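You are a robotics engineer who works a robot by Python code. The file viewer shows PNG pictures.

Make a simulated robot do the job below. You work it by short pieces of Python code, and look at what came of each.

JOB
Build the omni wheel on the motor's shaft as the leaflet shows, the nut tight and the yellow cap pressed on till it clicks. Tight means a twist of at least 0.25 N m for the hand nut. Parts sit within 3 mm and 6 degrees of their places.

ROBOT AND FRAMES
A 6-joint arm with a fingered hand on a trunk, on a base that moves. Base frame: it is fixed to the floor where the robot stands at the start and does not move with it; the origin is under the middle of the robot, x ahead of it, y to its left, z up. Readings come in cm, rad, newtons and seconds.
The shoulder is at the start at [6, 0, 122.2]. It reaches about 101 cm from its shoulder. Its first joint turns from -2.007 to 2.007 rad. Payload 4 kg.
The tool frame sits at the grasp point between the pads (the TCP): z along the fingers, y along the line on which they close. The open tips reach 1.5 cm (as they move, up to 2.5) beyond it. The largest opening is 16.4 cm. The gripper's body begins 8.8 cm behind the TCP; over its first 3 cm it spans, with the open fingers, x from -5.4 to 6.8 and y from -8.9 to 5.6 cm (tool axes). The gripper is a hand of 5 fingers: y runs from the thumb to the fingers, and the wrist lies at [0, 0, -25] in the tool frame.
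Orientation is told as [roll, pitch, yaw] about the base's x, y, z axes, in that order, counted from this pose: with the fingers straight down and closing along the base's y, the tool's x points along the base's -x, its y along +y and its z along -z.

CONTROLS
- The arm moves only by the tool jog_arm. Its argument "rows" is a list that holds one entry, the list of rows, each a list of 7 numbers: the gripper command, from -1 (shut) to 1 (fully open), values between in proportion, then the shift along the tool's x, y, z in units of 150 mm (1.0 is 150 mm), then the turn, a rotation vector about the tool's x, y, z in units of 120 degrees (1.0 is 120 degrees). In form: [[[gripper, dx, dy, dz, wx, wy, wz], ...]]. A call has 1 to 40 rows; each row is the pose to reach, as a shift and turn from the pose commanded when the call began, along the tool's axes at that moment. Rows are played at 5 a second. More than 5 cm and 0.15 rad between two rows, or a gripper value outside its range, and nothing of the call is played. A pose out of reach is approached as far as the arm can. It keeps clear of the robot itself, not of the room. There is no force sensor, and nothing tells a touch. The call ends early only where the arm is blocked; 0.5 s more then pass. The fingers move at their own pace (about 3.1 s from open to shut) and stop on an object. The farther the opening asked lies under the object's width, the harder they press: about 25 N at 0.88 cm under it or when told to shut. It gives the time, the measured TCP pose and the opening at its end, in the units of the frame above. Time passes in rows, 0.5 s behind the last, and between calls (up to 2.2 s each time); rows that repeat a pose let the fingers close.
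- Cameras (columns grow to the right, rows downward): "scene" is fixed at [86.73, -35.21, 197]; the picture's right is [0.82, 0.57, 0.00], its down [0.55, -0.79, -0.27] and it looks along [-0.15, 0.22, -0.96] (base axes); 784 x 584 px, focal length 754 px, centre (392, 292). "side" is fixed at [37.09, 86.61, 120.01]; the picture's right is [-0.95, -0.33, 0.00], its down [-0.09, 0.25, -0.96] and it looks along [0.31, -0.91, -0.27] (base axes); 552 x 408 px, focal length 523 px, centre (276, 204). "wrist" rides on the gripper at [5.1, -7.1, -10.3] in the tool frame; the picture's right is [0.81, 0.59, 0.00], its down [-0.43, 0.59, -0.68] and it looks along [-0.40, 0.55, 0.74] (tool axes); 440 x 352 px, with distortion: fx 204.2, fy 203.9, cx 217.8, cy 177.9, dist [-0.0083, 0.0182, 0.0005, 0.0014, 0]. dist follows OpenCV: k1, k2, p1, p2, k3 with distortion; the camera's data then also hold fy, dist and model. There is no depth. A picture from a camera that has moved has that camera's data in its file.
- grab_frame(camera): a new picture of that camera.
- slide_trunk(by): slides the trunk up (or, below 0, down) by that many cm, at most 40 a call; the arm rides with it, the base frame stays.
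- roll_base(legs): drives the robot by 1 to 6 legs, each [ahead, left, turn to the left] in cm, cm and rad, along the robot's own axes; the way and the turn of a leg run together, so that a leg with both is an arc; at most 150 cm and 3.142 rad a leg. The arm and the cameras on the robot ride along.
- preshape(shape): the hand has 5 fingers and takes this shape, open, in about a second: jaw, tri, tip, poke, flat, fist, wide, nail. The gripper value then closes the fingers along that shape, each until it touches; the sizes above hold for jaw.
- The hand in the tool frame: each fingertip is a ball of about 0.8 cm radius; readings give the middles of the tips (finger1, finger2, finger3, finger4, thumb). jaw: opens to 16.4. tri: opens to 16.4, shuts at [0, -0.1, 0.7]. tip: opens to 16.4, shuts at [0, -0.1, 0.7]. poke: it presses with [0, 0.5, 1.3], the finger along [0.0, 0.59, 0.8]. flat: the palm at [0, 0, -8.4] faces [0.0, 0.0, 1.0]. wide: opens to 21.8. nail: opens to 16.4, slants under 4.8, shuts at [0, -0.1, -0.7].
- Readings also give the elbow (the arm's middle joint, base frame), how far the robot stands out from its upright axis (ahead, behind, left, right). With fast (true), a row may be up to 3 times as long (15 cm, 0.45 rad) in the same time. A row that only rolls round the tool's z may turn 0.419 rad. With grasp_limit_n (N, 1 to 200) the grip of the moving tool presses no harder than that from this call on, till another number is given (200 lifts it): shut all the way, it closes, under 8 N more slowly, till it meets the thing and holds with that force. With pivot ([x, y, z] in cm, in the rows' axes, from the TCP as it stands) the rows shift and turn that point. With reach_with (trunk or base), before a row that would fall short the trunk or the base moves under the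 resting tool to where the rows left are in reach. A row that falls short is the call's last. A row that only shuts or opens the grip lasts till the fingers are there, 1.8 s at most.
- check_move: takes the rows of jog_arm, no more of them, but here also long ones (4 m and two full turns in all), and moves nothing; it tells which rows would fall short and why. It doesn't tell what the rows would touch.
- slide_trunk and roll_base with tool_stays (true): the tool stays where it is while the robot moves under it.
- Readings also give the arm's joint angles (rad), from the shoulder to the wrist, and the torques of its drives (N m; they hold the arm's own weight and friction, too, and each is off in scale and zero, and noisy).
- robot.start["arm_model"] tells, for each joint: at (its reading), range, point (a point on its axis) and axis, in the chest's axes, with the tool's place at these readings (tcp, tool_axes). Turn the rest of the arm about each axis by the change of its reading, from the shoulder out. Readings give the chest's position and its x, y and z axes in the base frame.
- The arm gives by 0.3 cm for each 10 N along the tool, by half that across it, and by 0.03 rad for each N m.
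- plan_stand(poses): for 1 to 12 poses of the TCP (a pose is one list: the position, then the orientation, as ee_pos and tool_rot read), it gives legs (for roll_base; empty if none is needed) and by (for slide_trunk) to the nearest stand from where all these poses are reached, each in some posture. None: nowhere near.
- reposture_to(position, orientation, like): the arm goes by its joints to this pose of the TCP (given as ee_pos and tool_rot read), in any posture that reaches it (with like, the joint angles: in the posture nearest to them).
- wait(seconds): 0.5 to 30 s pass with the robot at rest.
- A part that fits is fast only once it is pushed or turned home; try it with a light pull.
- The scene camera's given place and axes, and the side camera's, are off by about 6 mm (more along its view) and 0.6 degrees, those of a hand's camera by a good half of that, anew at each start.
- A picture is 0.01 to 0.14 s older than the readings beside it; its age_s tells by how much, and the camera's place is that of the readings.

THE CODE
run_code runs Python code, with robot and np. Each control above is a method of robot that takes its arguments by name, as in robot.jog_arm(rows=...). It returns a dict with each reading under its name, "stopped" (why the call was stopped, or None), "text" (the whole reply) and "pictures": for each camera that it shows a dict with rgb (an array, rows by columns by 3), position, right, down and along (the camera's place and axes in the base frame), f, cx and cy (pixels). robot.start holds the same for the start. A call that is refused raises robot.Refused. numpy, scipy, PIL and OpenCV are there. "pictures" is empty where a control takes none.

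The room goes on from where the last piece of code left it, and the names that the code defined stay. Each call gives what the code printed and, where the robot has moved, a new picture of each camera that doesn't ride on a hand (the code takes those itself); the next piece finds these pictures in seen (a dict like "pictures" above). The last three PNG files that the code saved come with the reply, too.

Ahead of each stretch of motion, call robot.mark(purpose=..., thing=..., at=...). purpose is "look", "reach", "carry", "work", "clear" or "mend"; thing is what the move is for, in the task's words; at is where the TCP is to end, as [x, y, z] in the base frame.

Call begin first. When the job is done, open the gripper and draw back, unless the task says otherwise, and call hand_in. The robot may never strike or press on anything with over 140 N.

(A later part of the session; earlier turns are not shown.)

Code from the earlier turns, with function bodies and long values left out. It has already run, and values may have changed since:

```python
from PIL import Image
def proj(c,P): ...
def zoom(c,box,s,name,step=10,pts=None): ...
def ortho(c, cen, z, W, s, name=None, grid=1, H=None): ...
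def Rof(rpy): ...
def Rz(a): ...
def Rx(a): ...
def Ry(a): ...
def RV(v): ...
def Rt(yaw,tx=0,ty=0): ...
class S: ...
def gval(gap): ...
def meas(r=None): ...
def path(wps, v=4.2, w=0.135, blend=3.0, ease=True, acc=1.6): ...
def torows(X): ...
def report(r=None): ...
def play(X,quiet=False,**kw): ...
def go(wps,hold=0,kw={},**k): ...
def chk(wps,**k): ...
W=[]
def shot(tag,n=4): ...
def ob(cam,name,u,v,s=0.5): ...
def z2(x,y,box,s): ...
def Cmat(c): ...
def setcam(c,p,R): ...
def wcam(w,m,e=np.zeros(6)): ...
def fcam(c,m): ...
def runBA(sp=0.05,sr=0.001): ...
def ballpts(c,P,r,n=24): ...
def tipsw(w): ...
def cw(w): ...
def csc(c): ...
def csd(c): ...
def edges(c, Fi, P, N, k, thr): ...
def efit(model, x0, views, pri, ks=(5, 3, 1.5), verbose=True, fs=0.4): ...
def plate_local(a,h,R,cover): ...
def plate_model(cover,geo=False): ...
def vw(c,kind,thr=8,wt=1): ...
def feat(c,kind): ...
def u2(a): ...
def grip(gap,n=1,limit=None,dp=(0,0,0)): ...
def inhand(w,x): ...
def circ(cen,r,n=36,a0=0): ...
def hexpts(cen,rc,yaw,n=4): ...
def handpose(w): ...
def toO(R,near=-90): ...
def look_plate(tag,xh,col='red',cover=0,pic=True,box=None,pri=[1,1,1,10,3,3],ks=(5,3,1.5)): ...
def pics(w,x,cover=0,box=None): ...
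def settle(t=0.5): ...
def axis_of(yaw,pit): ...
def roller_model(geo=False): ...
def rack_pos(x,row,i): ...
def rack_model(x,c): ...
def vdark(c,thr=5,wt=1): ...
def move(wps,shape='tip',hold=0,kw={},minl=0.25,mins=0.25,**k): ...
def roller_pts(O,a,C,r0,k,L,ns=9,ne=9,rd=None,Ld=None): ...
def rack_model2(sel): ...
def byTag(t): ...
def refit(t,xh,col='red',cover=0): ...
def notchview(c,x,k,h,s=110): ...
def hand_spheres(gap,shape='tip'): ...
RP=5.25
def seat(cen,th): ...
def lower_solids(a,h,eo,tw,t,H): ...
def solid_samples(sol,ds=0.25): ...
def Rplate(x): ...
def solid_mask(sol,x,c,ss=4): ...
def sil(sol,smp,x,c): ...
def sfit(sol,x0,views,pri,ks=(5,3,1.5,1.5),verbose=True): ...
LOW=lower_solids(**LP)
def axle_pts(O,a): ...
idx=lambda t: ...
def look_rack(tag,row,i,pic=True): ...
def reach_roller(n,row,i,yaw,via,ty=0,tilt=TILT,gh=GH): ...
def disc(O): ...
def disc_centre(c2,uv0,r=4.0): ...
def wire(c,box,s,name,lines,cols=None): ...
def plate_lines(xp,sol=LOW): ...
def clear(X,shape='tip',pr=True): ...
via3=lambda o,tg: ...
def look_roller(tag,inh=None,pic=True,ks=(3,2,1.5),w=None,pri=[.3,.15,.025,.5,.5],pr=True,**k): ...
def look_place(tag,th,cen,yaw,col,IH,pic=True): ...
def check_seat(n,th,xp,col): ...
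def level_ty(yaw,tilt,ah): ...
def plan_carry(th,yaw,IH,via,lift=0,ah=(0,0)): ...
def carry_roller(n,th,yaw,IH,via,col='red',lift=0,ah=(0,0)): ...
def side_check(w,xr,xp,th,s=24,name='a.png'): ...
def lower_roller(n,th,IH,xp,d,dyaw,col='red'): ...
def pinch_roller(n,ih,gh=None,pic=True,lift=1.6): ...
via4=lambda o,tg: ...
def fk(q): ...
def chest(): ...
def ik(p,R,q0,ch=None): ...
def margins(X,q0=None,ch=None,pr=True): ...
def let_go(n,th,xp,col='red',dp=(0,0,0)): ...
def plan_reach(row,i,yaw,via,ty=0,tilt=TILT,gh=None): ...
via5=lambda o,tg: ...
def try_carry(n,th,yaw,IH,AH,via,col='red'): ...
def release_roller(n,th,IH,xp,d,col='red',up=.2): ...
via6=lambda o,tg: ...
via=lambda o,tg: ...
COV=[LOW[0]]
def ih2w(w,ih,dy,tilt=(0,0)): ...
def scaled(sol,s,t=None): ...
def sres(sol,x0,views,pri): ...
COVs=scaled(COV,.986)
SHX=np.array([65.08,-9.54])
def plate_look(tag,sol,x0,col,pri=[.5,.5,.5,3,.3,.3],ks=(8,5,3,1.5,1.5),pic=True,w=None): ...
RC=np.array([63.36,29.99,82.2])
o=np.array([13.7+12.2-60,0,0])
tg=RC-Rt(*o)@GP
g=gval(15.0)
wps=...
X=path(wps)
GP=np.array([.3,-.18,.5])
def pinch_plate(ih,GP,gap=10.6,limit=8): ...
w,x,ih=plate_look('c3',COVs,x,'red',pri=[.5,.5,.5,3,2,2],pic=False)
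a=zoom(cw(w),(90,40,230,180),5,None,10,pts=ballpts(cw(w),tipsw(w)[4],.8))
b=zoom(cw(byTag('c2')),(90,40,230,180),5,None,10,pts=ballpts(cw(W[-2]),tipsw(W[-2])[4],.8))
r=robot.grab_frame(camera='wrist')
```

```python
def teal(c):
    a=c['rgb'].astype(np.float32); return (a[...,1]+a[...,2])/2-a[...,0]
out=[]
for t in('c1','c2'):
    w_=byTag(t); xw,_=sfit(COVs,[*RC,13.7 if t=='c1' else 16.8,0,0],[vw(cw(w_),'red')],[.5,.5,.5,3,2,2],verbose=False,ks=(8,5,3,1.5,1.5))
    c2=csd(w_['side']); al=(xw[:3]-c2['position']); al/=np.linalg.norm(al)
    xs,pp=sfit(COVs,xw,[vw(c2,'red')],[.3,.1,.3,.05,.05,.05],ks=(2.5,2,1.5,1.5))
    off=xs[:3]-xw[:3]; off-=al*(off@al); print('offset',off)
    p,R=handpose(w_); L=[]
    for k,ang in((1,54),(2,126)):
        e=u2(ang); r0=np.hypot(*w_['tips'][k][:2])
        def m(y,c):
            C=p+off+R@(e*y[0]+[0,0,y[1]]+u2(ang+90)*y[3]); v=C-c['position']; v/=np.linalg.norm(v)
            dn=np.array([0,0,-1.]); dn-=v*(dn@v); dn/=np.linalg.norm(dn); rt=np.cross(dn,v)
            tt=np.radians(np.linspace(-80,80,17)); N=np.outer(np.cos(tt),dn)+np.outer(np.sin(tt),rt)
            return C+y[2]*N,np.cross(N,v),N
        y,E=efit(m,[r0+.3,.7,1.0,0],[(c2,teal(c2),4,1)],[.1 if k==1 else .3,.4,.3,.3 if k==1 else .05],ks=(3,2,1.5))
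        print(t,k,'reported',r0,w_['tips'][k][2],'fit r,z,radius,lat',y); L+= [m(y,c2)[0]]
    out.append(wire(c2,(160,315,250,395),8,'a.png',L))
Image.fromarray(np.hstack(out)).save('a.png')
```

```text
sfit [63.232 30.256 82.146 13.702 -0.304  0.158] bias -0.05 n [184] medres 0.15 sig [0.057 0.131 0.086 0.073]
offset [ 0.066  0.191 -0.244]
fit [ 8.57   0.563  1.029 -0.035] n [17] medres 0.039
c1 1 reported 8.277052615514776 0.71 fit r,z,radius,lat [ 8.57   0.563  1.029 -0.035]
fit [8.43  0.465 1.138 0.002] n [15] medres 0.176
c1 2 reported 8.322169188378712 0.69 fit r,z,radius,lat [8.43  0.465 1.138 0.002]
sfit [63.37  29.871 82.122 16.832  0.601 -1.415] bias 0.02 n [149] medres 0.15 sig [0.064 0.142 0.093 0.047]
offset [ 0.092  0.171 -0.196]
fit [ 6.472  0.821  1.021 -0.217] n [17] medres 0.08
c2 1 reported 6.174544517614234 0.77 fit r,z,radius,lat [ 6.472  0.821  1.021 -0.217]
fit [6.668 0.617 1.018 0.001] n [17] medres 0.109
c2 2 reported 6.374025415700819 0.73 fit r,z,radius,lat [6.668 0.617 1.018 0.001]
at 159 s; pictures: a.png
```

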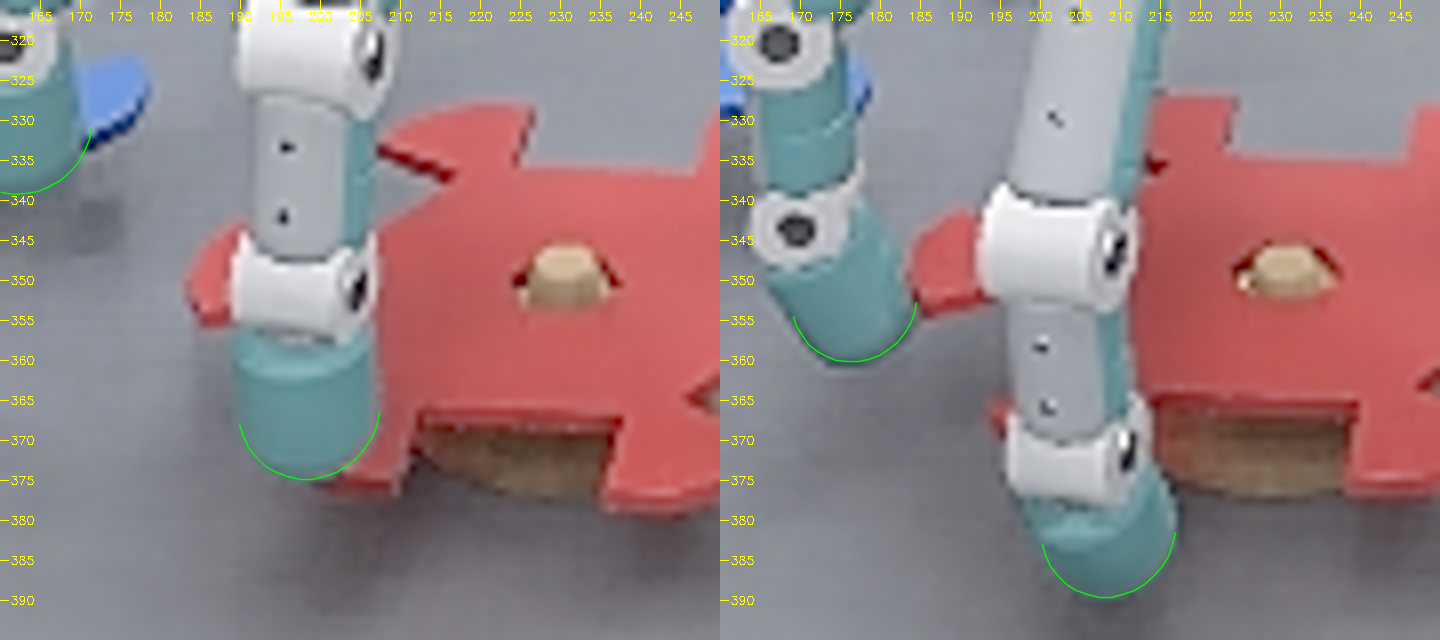

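```python
for p,o,g,r in S.log[2:24]:
    print(r['time_s'],p.round(2),o.round(0),'cmd gap %.2f'%((g+1)*8.2),'gap',r['finger_gap'],r['shape'],np.round(np.hypot(*np.array(r['fingertips'])[:,:2].T),2),np.array(r['fingertips'])[:,2],r['joint torques'])
p,o,g,r=S.log[-1]; print(r['text']); print(S.log[-2][3]['joint torques'])
print(S.log[4][3]['text'])
```

```text
9.2 [62.2 16.2 90. ] [-54.   0.   0.] cmd gap 12.00 gap 11.96 tip [11.56  6.78  6.83 11.4   6.87] [-0.8   0.74  0.59 -0.74  0.75] [-0.22, -23.34, 1.91, -6.8, 0.11, -0.02, -0.09]
10.7 [62.78 14.86 82.45] [-54.   0.   0.] cmd gap 12.00 gap 11.96 tip [11.56  6.78  6.83 11.4   6.87] [-0.8   0.74  0.59 -0.74  0.75] [-1.02, -24.73, 1.49, -6.36, 0.06, -0.12, -0.05]
11.5 [62.68 14.71 82.45] [-54.   0.   0.] cmd gap 9.20 gap 10.02 tip [11.54  5.77  5.82 11.4   5.7 ] [-0.81  0.67  0.59 -0.74  0.71] [-0.75, -23.75, 1.51, -6.81, 0.05, 0.05, -0.06]
14.2 [66.17 -9.   94.5 ] [-66.   0.   0.] cmd gap 9.20 gap 9.18 tip [11.21  5.36  5.3  11.65  5.37] [-0.47  0.72  0.76 -1.02  0.69] [-0.91, -23.61, 1.38, -8.13, 0.07, 0.12, -0.09]
18.4 [55.58  9.84 86.16] [-85. -11.   7.] cmd gap 5.00 gap 5.25 nail [11.71  3.22  3.18 11.79  3.32] [-0.88 -0.57 -0.6  -0.95 -0.46] [-0.51, -20.03, 1.72, -5.14, 0.2, -0.15, -0.08]
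19.8 [56.3  10.32 82.38] [-85. -11.   7.] cmd gap 4.60 gap 4.78 nail [11.46  3.14  3.1  11.79  3.13] [-0.81 -0.8  -0.67 -0.95 -0.8 ] [-1.65, -20.48, 1.82, -4.7, 0.21, -0.23, -0.08]
21.6 [56.27 10.36 86.5 ] [-54.   0.   0.] cmd gap 9.00 gap 8.53 nail [11.46  4.94  5.02 11.79  5.07] [-0.81  0.58  0.73 -0.95  0.6 ] [-0.72, -20.92, 1.57, -5.39, 0.09, 0.0, 0.02]
24.1 [56.27 10.36 81.9 ] [-54.   0.   0.] cmd gap 14.60 gap 14.32 jaw [7.98 8.   8.04 8.02 7.99] [0.56 0.66 0.66 0.69 0.62] [-0.78, -22.42, 1.69, -4.85, 0.17, -0.04, -0.07]
24.7 [56.27 10.36 81.25] [-54.   0.   0.] cmd gap 14.60 gap 14.46 jaw [8.07 8.2  8.06 8.1  8.11] [0.56 0.64 0.56 0.74 0.55] [-0.86, -18.62, 2.13, -4.22, 0.13, -0.19, -0.14]
25.8 [56.27 10.36 81.52] [-54.   0.   0.] cmd gap 9.60 gap 11.05 jaw [6.08 5.94 5.98 6.28 6.29] [0.62 0.61 0.65 0.54 0.57] [-0.76, -21.32, 1.6, -4.91, 0.16, 0.17, -0.09]
28.2 [56.27 10.36 82.52] [-54.   0.   0.] cmd gap 9.60 gap 9.51 jaw [5.77 5.29 5.92 4.95 5.63] [0.77 0.76 0.65 0.59 0.74] [-0.33, -22.07, 2.06, -5.64, 0.13, 0.08, -0.13]
34.8 [56.37 10.51 81.67] [-54.   0.   0.] cmd gap 14.60 gap 14.56 jaw [8.14 8.1  8.09 8.05 8.07] [0.71 0.64 0.68 0.67 0.68] [-0.84, -22.04, 1.87, -5.01, 0.04, 0.0, -0.06]
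36.0 [56.37 10.51 87.17] [-54.   0.   0.] cmd gap 14.60 gap 14.57 jaw [8.14 8.1  8.09 8.05 8.07] [0.71 0.64 0.68 0.67 0.68] [-1.0, -20.65, 1.83, -6.0, 0.12, 0.12, -0.1]
40.4 [55.21  9.22 84.09] [-78.  -9.   5.] cmd gap 5.00 gap 5.17 tip [11.68  3.33  3.38 11.92  3.15] [-0.96  0.56  0.56 -1.1   0.5 ] [-0.86, -20.16, 1.56, -4.7, 0.12, -0.09, -0.05]
41.5 [55.32  9.36 82.67] [-78.  -9.   5.] cmd gap 5.00 gap 5.18 tip [11.85  3.19  3.27 11.92  3.28] [-1.06  0.58  0.58 -1.1   0.62] [-1.66, -16.19, 1.79, -3.24, 0.05, 0.12, 0.06]
42.2 [55.32  9.36 82.67] [-78.  -9.   5.] cmd gap 0.00 gap 3.8 tip [11.85  2.8   2.67 11.92  2.7 ] [-1.06  0.64  0.58 -1.1   0.67] [-1.51, -15.77, 1.72, -4.23, 0.26, -0.47, -0.06]
44.0 [55.16  9.21 83.85] [-78.  -9.   5.] cmd gap 0.00 gap 2.72 tip [11.52  2.07  1.94 11.54  2.15] [-0.93  0.59  0.63 -0.75  0.65] [-0.71, -20.83, 1.68, -4.41, 0.13, -0.07, -0.09]
49.3 [55.16  9.33 84.72] [ 25.  -3. -10.] cmd gap 14.80 gap 11.11 tip [11.88  6.26  6.33 11.76  6.36] [-1.02  0.71  0.68 -0.93  0.76] [-0.69, -20.35, 1.65, -4.49, 0.12, -0.17, -0.01]
50.8 [55.5   9.65 82.18] [ 25.  -3. -10.] cmd gap 14.80 gap 14.82 tip [11.88  8.18  8.13 11.76  8.22] [-1.02  0.73  0.71 -0.93  0.7 ] [-0.86, -21.56, 1.46, -4.31, 0.16, -0.24, -0.08]
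52.1 [55.5   9.65 82.18] [ 25.  -3. -10.] cmd gap 10.60 gap 11.82 tip [11.51  6.58  6.46 11.47  6.96] [-0.77  0.66  0.7  -0.69  0.71] [-0.83, -20.57, 1.74, -4.59, 0.12, -0.22, -0.06]
55.8 [55.5   9.65 83.38] [ 25.  -3. -10.] cmd gap 10.60 gap 11.57 tip [ 9.37  6.42  6.43 10.37  6.85] [0.54 0.59 0.72 0.11 0.73] [-0.85, -20.58, 1.83, -4.81, 0.02, -0.17, -0.03]
59.9 [65.12 -9.38 94.8 ] [6. 0. 0.] cmd gap 10.60 gap 11.52 tip [ 9.37  6.42  6.38 10.28  6.85] [0.54 0.59 0.68 0.2  0.73] [-0.93, -23.24, 1.71, -7.93, -0.06, -0.16, -0.1]
time_s: 158.8
ee_pos: [63.74, 30.1, 82.67]
tool_rot: [-0.003, 0.003, -0.591]
finger_gap: 11.14
shape: tip
fingertips: [[10.04, -3.21, -0.02], [3.77, 4.89, 0.77], [-3.81, 5.11, 0.73], [-10.05, -3.18, -0.06], [-0.01, -5.9, 0.74]]
joint angles: [-0.476, 1.129, 0.0, 1.229, 0.003, 0.785, -0.506]
joint torques: [2.23, -25.34, 1.66, -6.76, -0.67, 0.6, -0.11]
elbow: [35.74, 15.65, 133.63]
joints allow a turn about the tool's z of: [3.491, -2.443]
trunk travel left (down, up): [-75.0, 24.0]
robot x, y, heading: [-0.5, 0.03, 0.0]
stands out: [72.4, 30.8, 38.8, 30.8]
chest position: [0.29, 0.29, 122.18]
chest axes: [[1.0, 0.0005, -0.002], [-0.0005, 1.0, -0.0027], [0.002, 0.0027, 1.0]]
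[-0.88, -26.7, 1.56, -7.63, 0.11, -0.01, -0.1]
time_s: 11.5
ee_pos: [62.7, 14.8, 82.53]
tool_rot: [-0.002, -0.005, -0.95]
finger_gap: 10.02
shape: tip
fingertips: [[10.96, -3.62, -0.81], [3.37, 4.68, 0.67], [-3.42, 4.71, 0.59], [-10.86, -3.48, -0.74], [-0.05, -5.7, 0.71]]
joint angles: [-0.255, 0.991, 0.0, 1.527, -0.003, 0.621, -0.361]
joint torques: [-0.75, -23.75, 1.51, -6.81, 0.05, 0.05, -0.06]
elbow: [36.81, 7.98, 138.23]
joints allow a turn about the tool's z of: [3.316, -2.618]
trunk travel left (down, up): [-75.0, 24.0]
robot x, y, heading: [-0.5, 0.02, 0.0]
stands out: [71.4, 30.8, 30.8, 30.8]
chest position: [0.25, 0.27, 122.14]
chest axes: [[1.0, 0.0, -0.002], [0.0, 1.0, -0.0015], [0.002, 0.0015, 1.0]]
at 159 s; pictures: none, as the robot has not moved
```

```python
w1=byTag('c1'); PEG=w1['cp']+Rt(*w1['co'])@np.array([.32,-.3,3.47]); print(PEG)
GN=np.array([0,-1.38,.55])
o=np.array([16.8-60,0,0]); tg=PEG-Rt(*o)@GN; print(tg,S.p)
robot.mark(purpose='mend',thing='red cover',at=list(map(float,tg)))
g=gval(11.9); p0,o0=S.p.copy(),S.o.copy()
play(np.array([np.r_[p0+(tg-p0)*f,o0+(o-o0)*f,g] for f in(.1,.4,.8,1)]),grasp_limit_n=10)
w,x,ih=plate_look('c4',COVs,[*GN,0],'red',pri=[.5,.5,.5,3,2,2])
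```

```text
[63.331 29.768 82.23 ]
[64.275 30.774 82.78 ] [63.679 29.751 82.729]
t 159.9 pos [64.23 30.77 82.72] err [-0.045 -0.004 -0.06 ] roterr(deg) [0.12  0.044 0.114] gap 11.85 stopped None
sfit [ 63.264  29.628  82.283 -44.071  -0.214   0.226] bias 0.03 n [230] medres 0.141 sig [0.005 0.003 0.01  0.046]
in hand [-0.12 -1.52  0.45] yaw -1.0 tilt [0.1 0.3] | tips r [8.08 8.07 5.28] ang [  1.7   1.9 -29.9] z [-0.26 -0.2  -0.23] gap 11.85
at 160 s; pictures: scene, side, a.png, b.png
```

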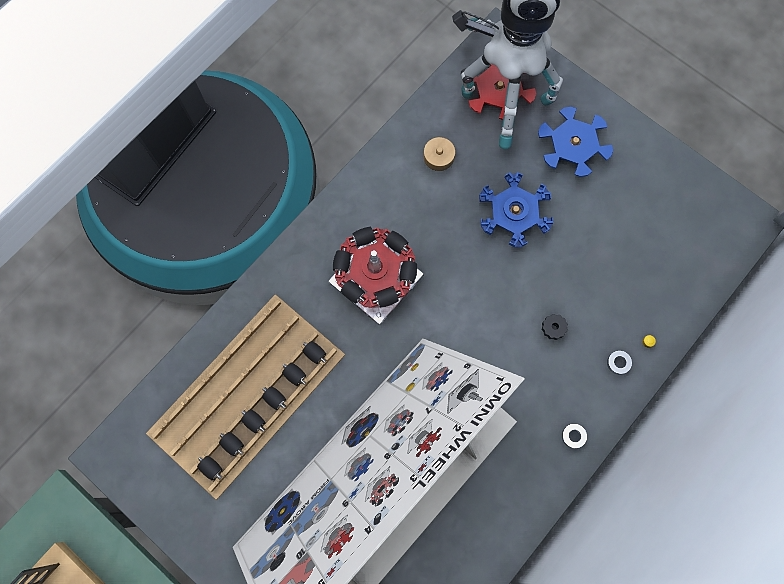

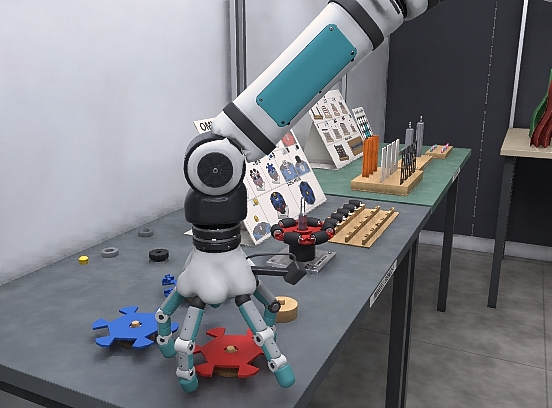

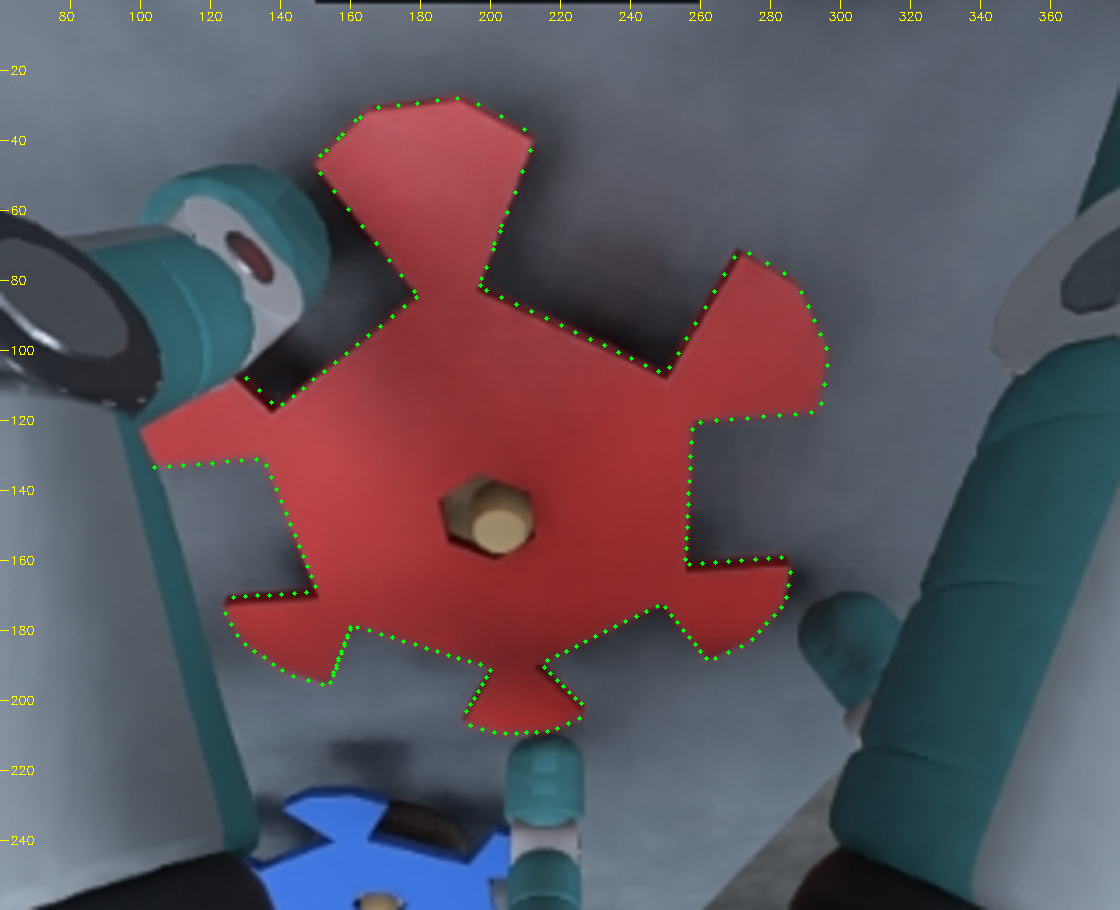

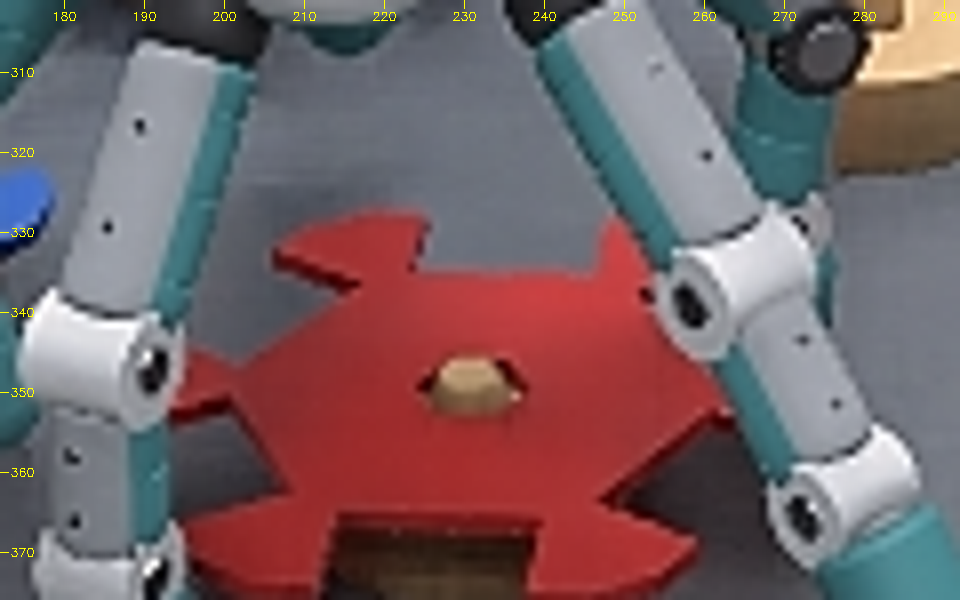

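```python
robot.mark(purpose='reach',thing='red cover',at=list(map(float,S.p)))
o=S.o+[-1,0,0]; p=S.p+[0,0,.06]; g=gval(8.7)
play(np.array([np.r_[p,o,S.g]]+[np.r_[p,o,g]]*4),grasp_limit_n=10); print(S.r['fingertips'],S.r['joint torques'])
w,x,ih=plate_look('c5',COVs,[*GN,0],'red',pri=[.5,.5,.5,3,2,2])
```

```text
t 161.9 pos [64.34 30.95 82.71] err [ 0.065  0.176 -0.13 ] roterr(deg) [0.119 0.204 0.082] gap 9.73 stopped None
[[9.61, -3.15, 0.2], [3.18, 4.37, 0.7], [-3.2, 4.36, 0.62], [-9.78, -3.13, 0.17], [0.0, -5.87, 0.72]] [-0.5, -26.66, 1.51, -7.11, 0.05, 0.17, -0.09]
sfit [ 63.222  29.604  82.272 -43.763  -0.291   0.064] bias 0.09 n [220] medres 0.154 sig [0.005 0.003 0.01  0.041]
in hand [-0.08 -1.68  0.52] yaw 0.4 tilt [0.3 0.2] | tips r [6.87 6.8  4.19] ang [-2.   2.3 28.6] z [-0.15 -0.1  -0.22] gap 9.73
at 162 s; pictures: scene, side, a.png, b.png
```

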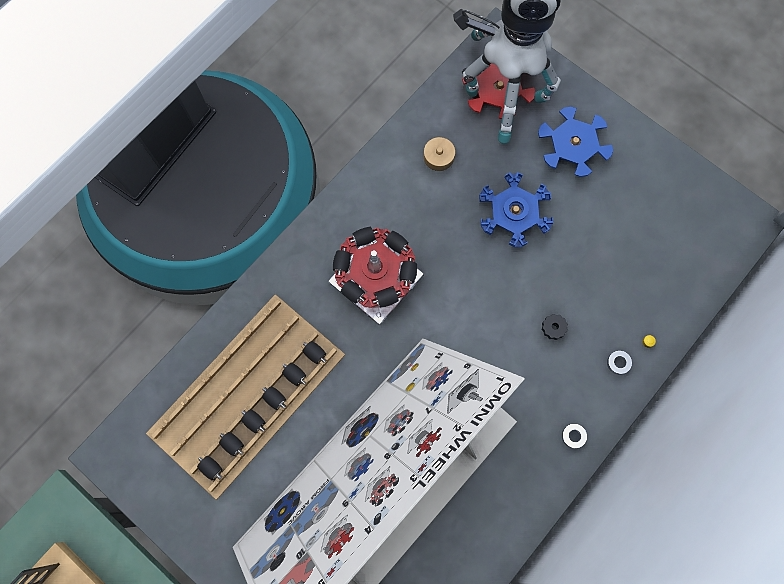

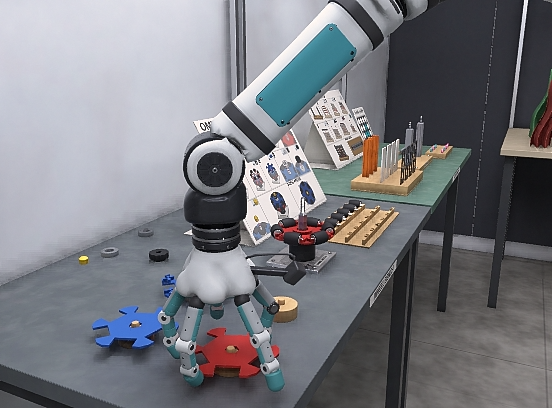

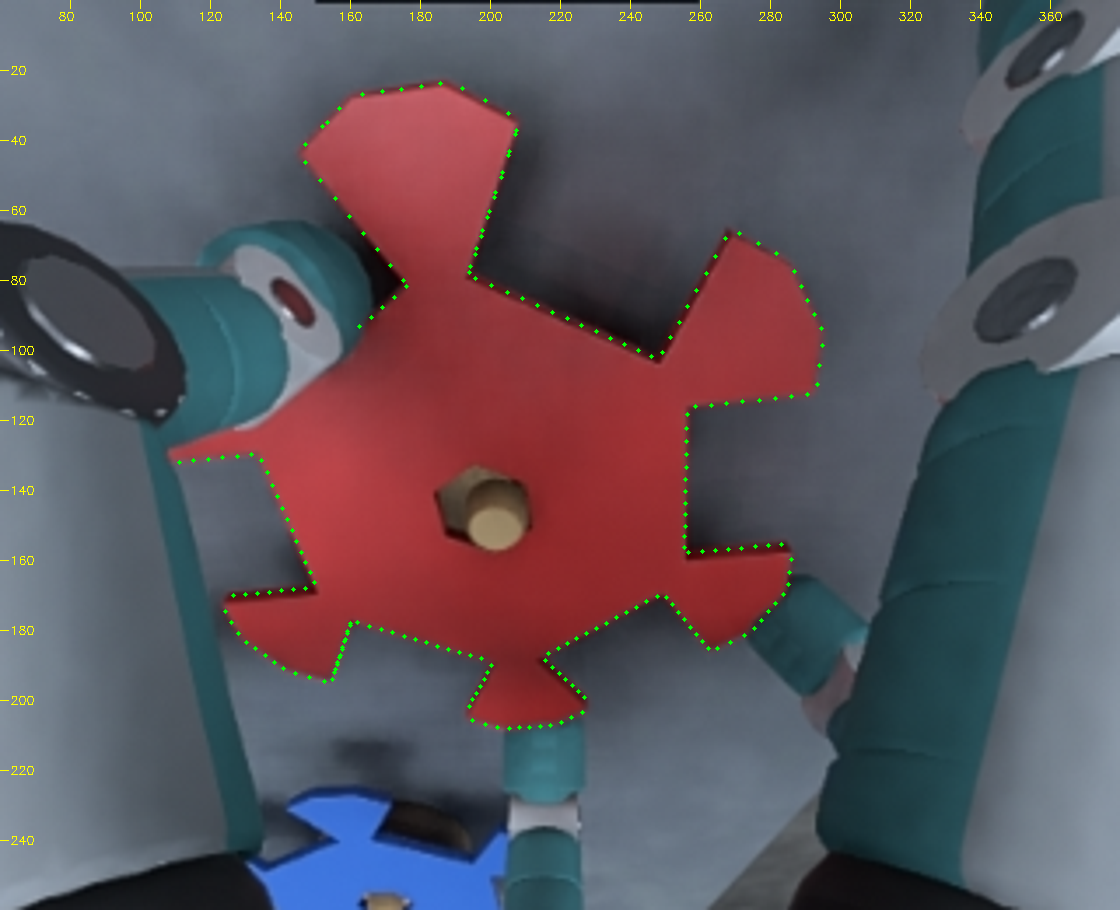

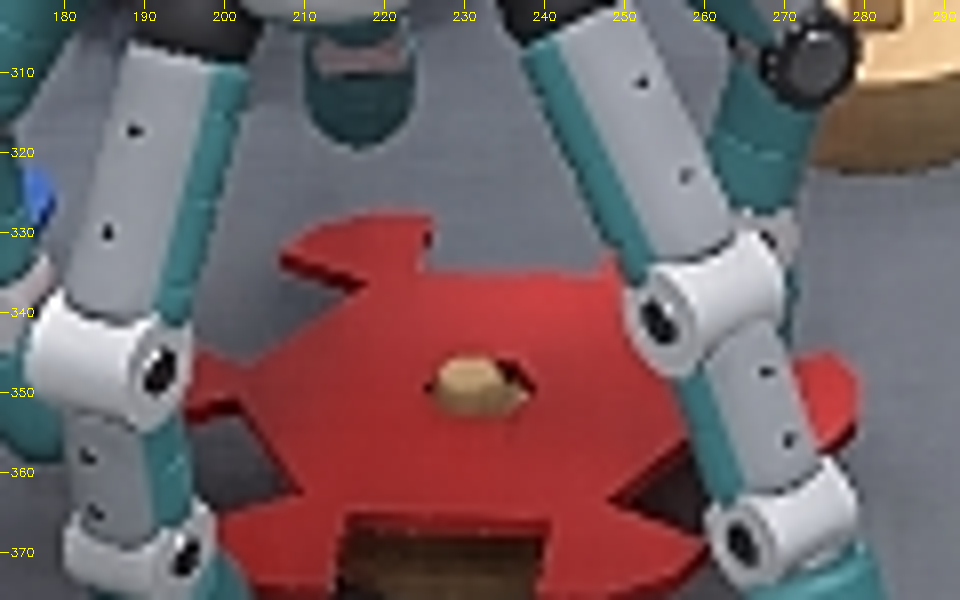

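```python
R=Rt(*S.o); p0=S.p.copy()
robot.mark(purpose='carry',thing='red cover',at=[65.9,-8.1,89.])
play(np.array([np.r_[p0+R[:,1]*a+[0,0,z],S.o,S.g] for a,z in((.15,.1),(.2,.35),(.2,.7),(.2,1.1))])); print(S.r['fingertips'])
w,x,ih=plate_look('c6',COVs,[*ih[0],0],'red',pri=[.5,.5,.5,3,2,2])
```

```text
t 163.1 pos [64.35 30.9  83.88] err [-0.065 -0.018 -0.06 ] roterr(deg) [0.119 0.204 0.082] gap 9.73 stopped None
[[8.96, -2.82, 0.41], [3.22, 4.28, 0.78], [-3.2, 4.36, 0.62], [-9.02, -2.91, 0.47], [0.0, -5.87, 0.72]]
sfit [ 63.269  29.699  83.364 -43.735  -0.326   0.128] bias 0.07 n [219] medres 0.155 sig [0.006 0.003 0.011 0.041]
in hand [-0.08 -1.69  0.52] yaw 0.3 tilt [0.3 0.2] | tips r [6.82 6.81 4.18] ang [-1.4  2.4 28.6] z [-0.22 -0.09 -0.22] gap 9.73
at 163 s; pictures: scene, side, a.png, b.png
```

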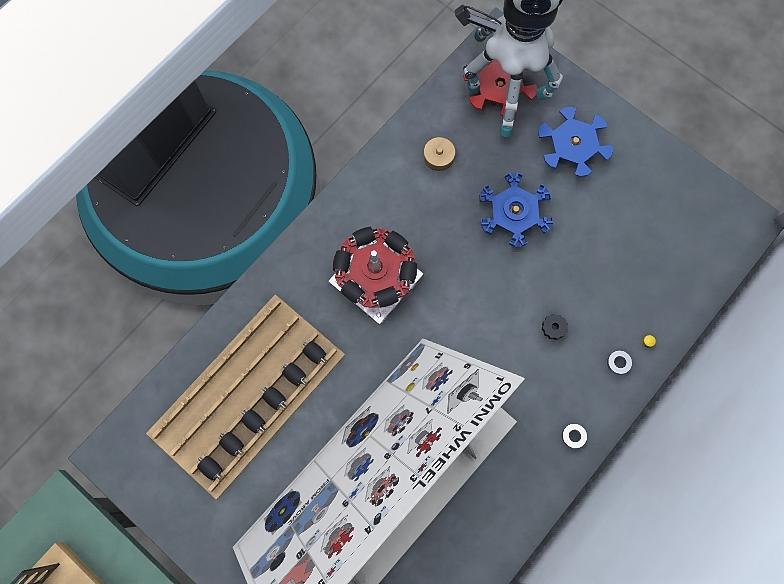

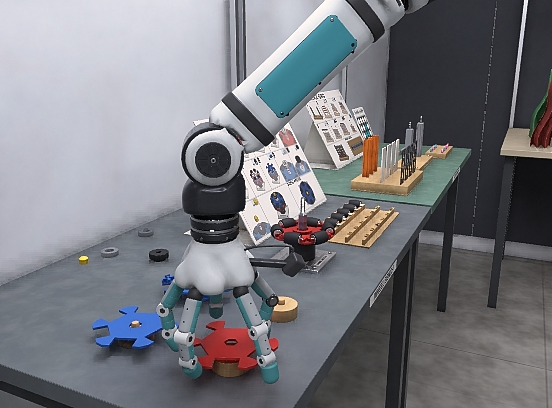

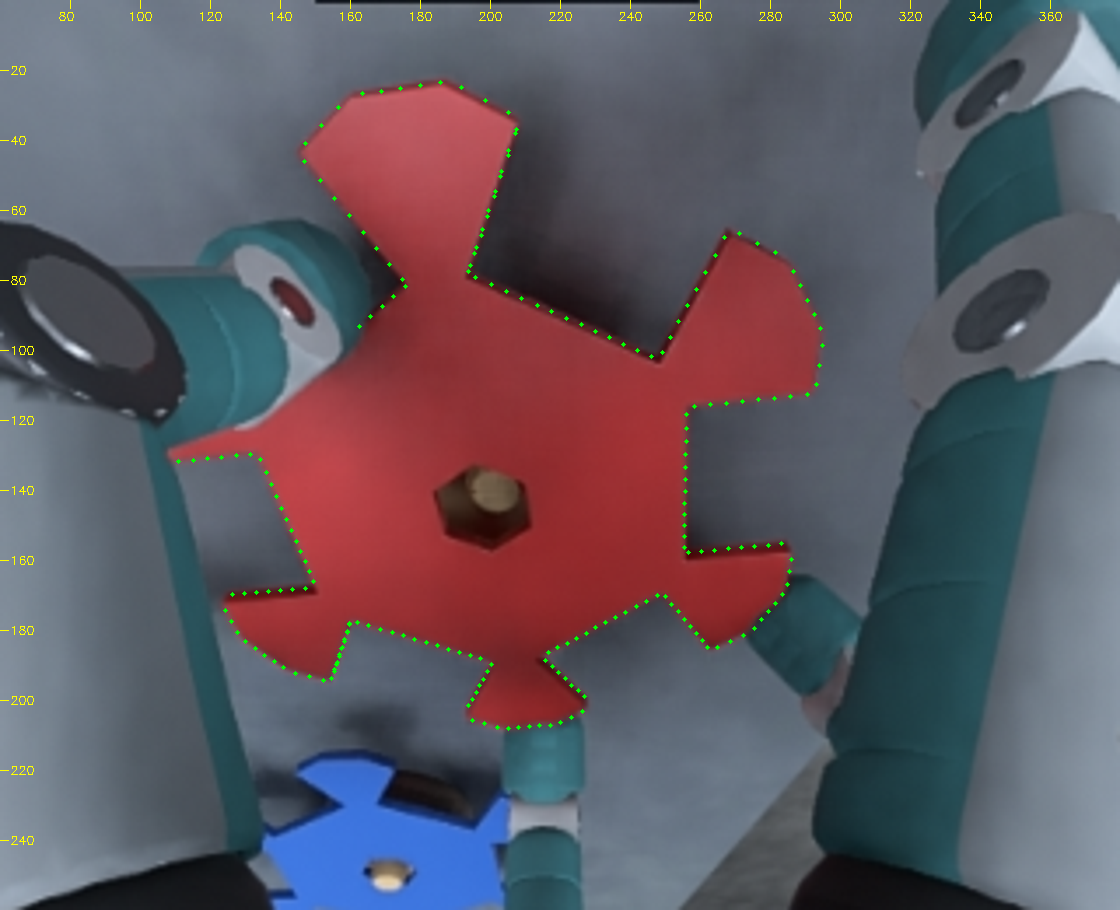

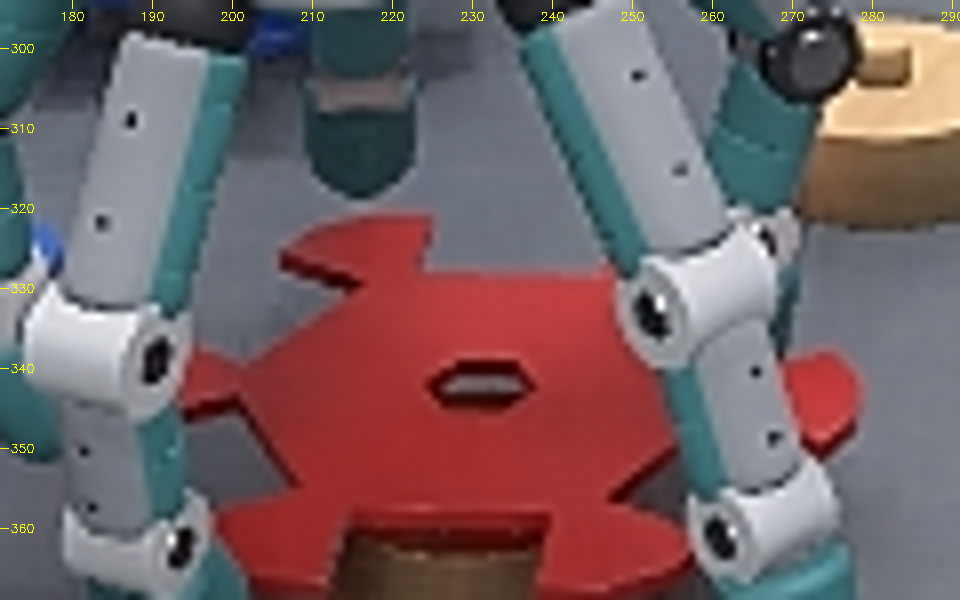

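```python
IHC=ih[0].copy(); o=np.array([-5.4-60-.3,0,0]); tg=np.r_[SHX,94.3]-Rt(*o)@IHC; g=S.g
wps=[(S.p+[0,0,5],S.o,g,2),(np.array([65,14,96.3]),(-55,0,0),g),(tg+[0,0,1.6],o,g),(tg,o,g,1)]
X=path(wps,v=3.5,acc=1.0,blend=3); clear(X,'hold'); margins(X); print(X[-6:,:3]-tg)
move(wps,'hold',v=3.5,acc=1.0,blend=3)
w,x,ih=plate_look('c7',COVs,[*IHC,0],'red',pri=[.2,.2,.2,2,2,2],ks=(3,2,1.5))
```

```text
rows 17 clear: leaflet 10.8 shaft 2.5 table 3.2 wheel 5.6 (row 16; inner rows 7.1)
joint margins [1.47 1.06 9.   1.02 2.86 0.55 2.43] max step [0.06 0.06 0.   0.07 0.   0.02 0.03] ik err 0.00 end [ 0.15  0.81  0.    1.49  0.    0.84 -0.57]
[[-0.684  9.818  1.548]
 [-0.446  6.399  1.566]
 [-0.224  3.21   1.583]
 [-0.065  0.938  1.456]
 [ 0.     0.     0.739]
 [ 0.     0.     0.   ]]
rows 17 clear: leaflet 10.8 shaft 2.5 table 3.2 wheel 5.6 (row 16; inner rows 7.1)
t 167.0 pos [66.55 -8.61 94.74] err [-0.037  0.162 -0.08 ] roterr(deg) [-0.199  0.162  0.096] gap 9.76 stopped None
sfit [ 65.019  -9.389  94.272 -65.171  -0.543   0.019] bias -0.08 n [200] medres 0.192 sig [0.007 0.005 0.013 0.053]
in hand [-0.09 -1.75  0.52] yaw 0.4 tilt [ 0.4 -0. ] | tips r [6.88 6.9  4.26] ang [-1.7  2.6 27.1] z [-0.25 -0.13 -0.25] gap 9.76
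at 167 s; pictures: scene, side, a.png, b.png
```

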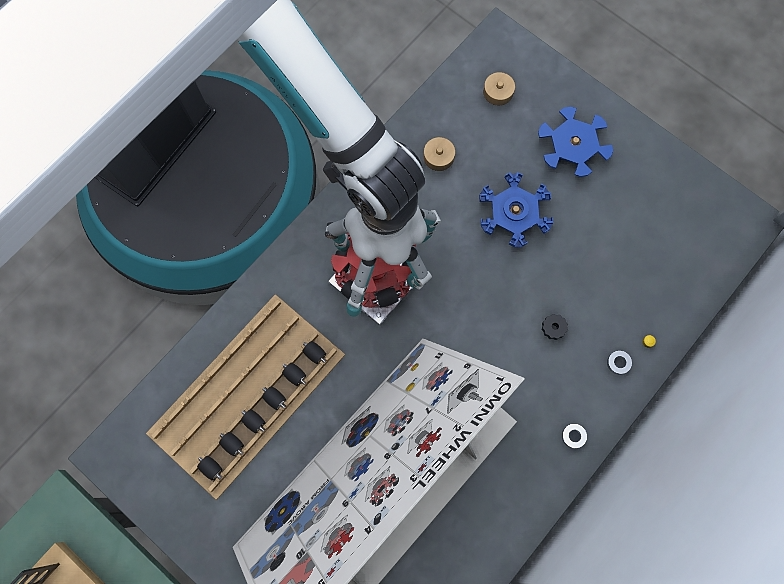

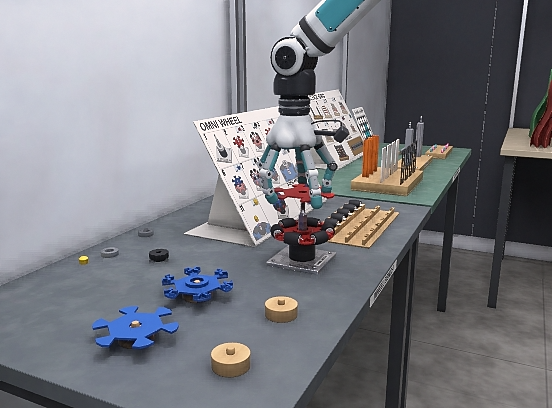

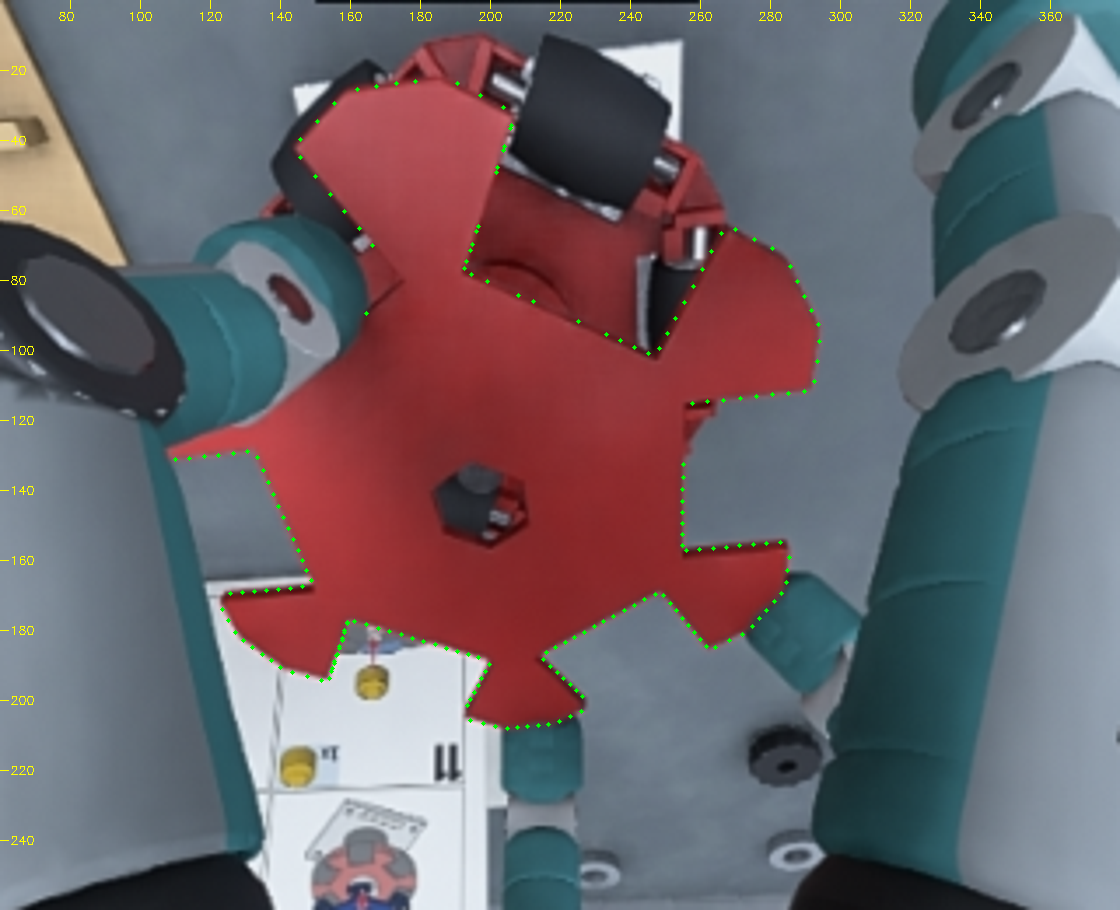

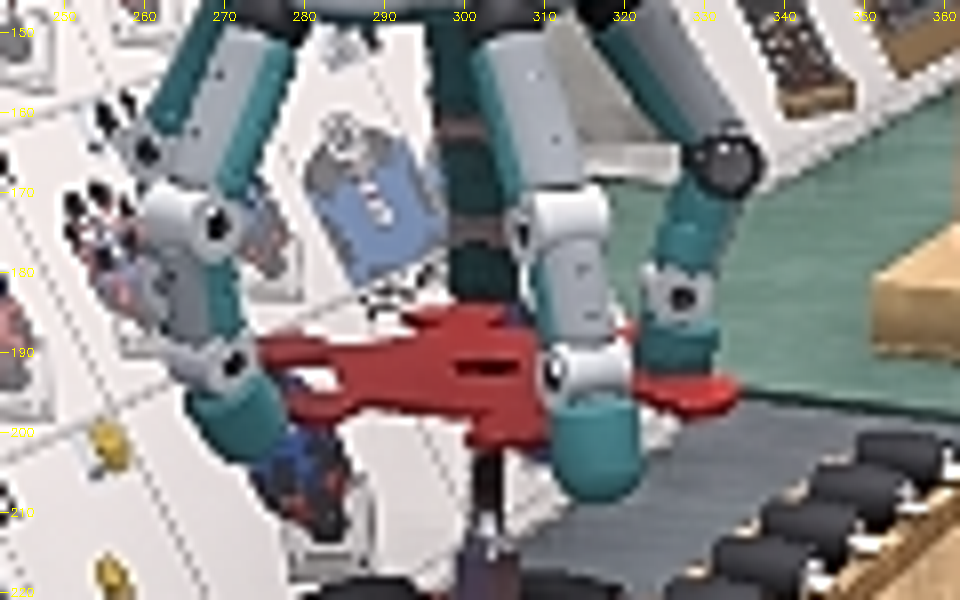

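```python
def ring(C,r,n=48,R=np.eye(3)): t=np.linspace(0,2*np.pi,n+1); return np.array(C)+(np.c_[np.cos(t),np.sin(t),0*t]*r)@R.T
def hexl(x,rc,dz=0,ph=0): t=np.radians(np.arange(7)*60+ph); return x[:3]+np.c_[rc*np.cos(t),rc*np.sin(t),0*t+dz]@Rplate(x).T
c=cw(w)
L=[hexl(x,.95),hexl(x,.95,-.3),ring([*x[:2],93.25],.42),ring([*SHX,93.25],.42)]
A=wire(c,(178,124,218,164),17,'a.png',L,[(0,255,0),(0,160,0),(255,255,0),(0,255,255)]); B=wire(c,(178,124,218,164),17,'a.png',[])
Image.fromarray(np.hstack([A,B])).save('a.png')
def wheel_model(x,c):
    P=[];T=[];N=[]
    for k in range(6):
        t=x[3]+30+60*k; q=roller_pts(np.r_[x[:2],x[2]+.26]+RP*.986*u2(t),u2(t+90),c['position'],1.24,.08,1.49); P.append(q[0]);T.append(q[1]);N.append(q[2])
    return np.vstack(P),np.vstack(T),np.vstack(N)
xw,E=efit(wheel_model,[*SHX,86.08,-5.3],[vdark(c)],[.3,.3,.05,1],ks=(3,2,1.5))
zoom(c,(130,0,290,130),7,'b.png',pts=proj(c,wheel_model(xw,c)[0]));
```

```text
fit [64.984 -9.436 86.285 -5.326] n [81] medres 0.263
at 167 s; pictures: a.png, b.png
```

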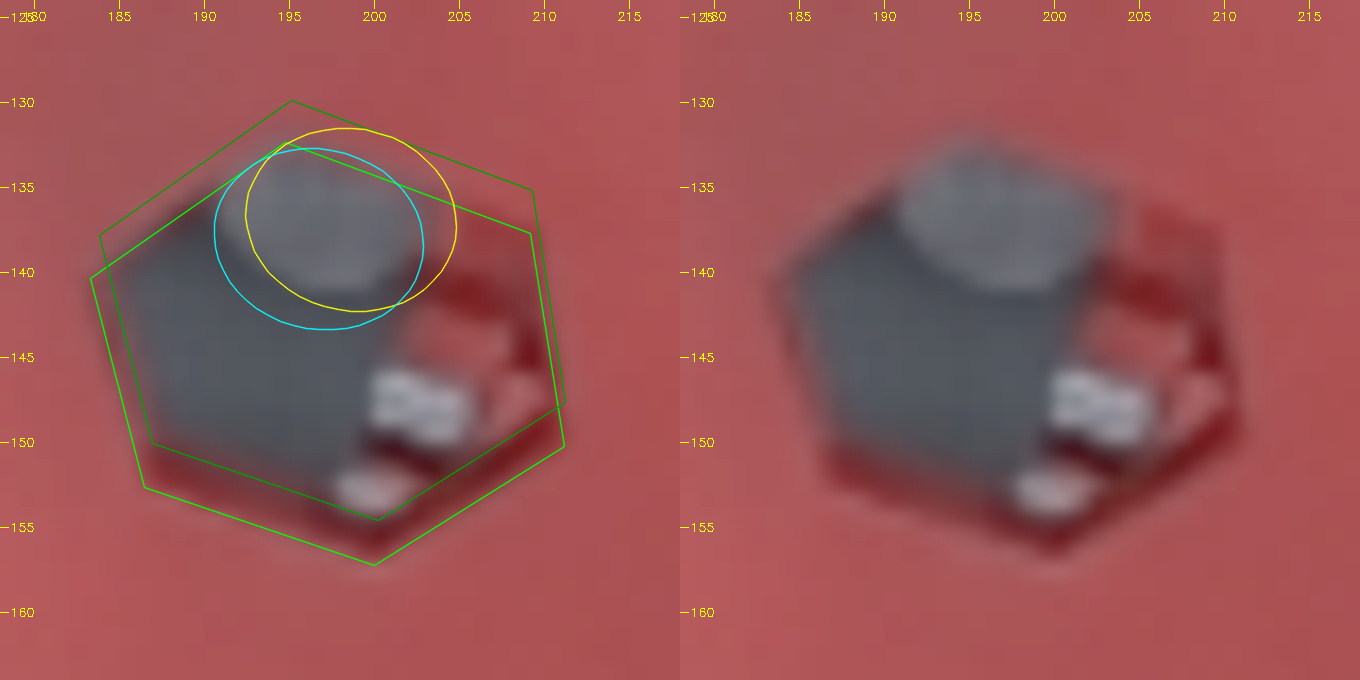

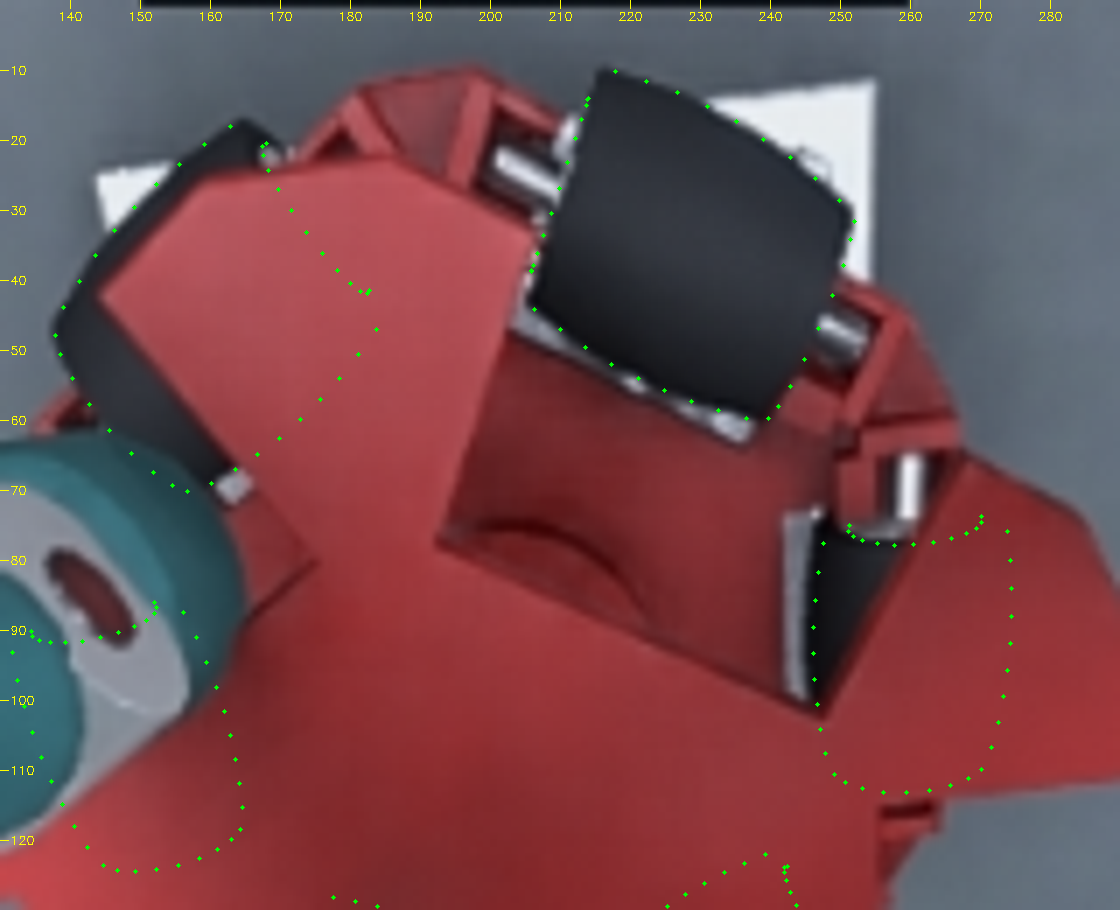

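```python
dxy=np.array([-.07,-.06,0]); p0=S.p+dxy; o=S.o+[-.2,0,0]
wps=[(np.r_[p0[:2],94.3],o,S.g,.6),(np.r_[p0[:2],91.1],o,S.g,1.2),(np.r_[p0[:2],90.05],o,S.g,.4)]
move(wps,'hold',blend=.3); print(S.r['joint torques'])
w,x,ih=plate_look('c8',COVs,[*ih[0],0],'red',pri=[.2,.2,.2,2,2,2],ks=(3,2,1.5),pic=False); c=cw(w)
xw,E=efit(wheel_model,[*SHX,86.1,-5.3],[vdark(c)],[.3,.3,.05,1],ks=(3,2,1.5))
zoom(c,(100,0,320,220),5,'a.png',pts=np.vstack([proj(c,wheel_model(xw,c)[0])])); zoom(csd(w['side']),(260,180,350,255),11,'b.png');
```

```text
rows 6 clear: leaflet 8.6 shaft 2.0 table 8.3 wheel 0.8 (row 5; inner rows 9.0)
t 168.6 pos [66.55 -8.76 90.07] err [0.033 0.072 0.02 ] roterr(deg) [-0.099  0.081  0.067] gap 10.44 stopped None
[0.18, -23.33, 2.03, -6.6, -0.09, 0.31, -0.06]
sfit [ 65.066  -9.538  89.671 -65.704  -0.084   0.581] bias -0.07 n [218] medres 0.181 sig [0.005 0.004 0.012 0.045]
in hand [-0.08 -1.71  0.45] yaw 0.2 tilt [-0.2  0.4] | tips r [6.87 6.95 4.19] ang [-1.8  2.1 28.1] z [-0.08 -0.05 -0.26] gap 10.44
fit [65.049 -9.496 86.112 -5.829] n [86] medres 0.339
at 169 s; pictures: scene, side, a.png, b.png
```

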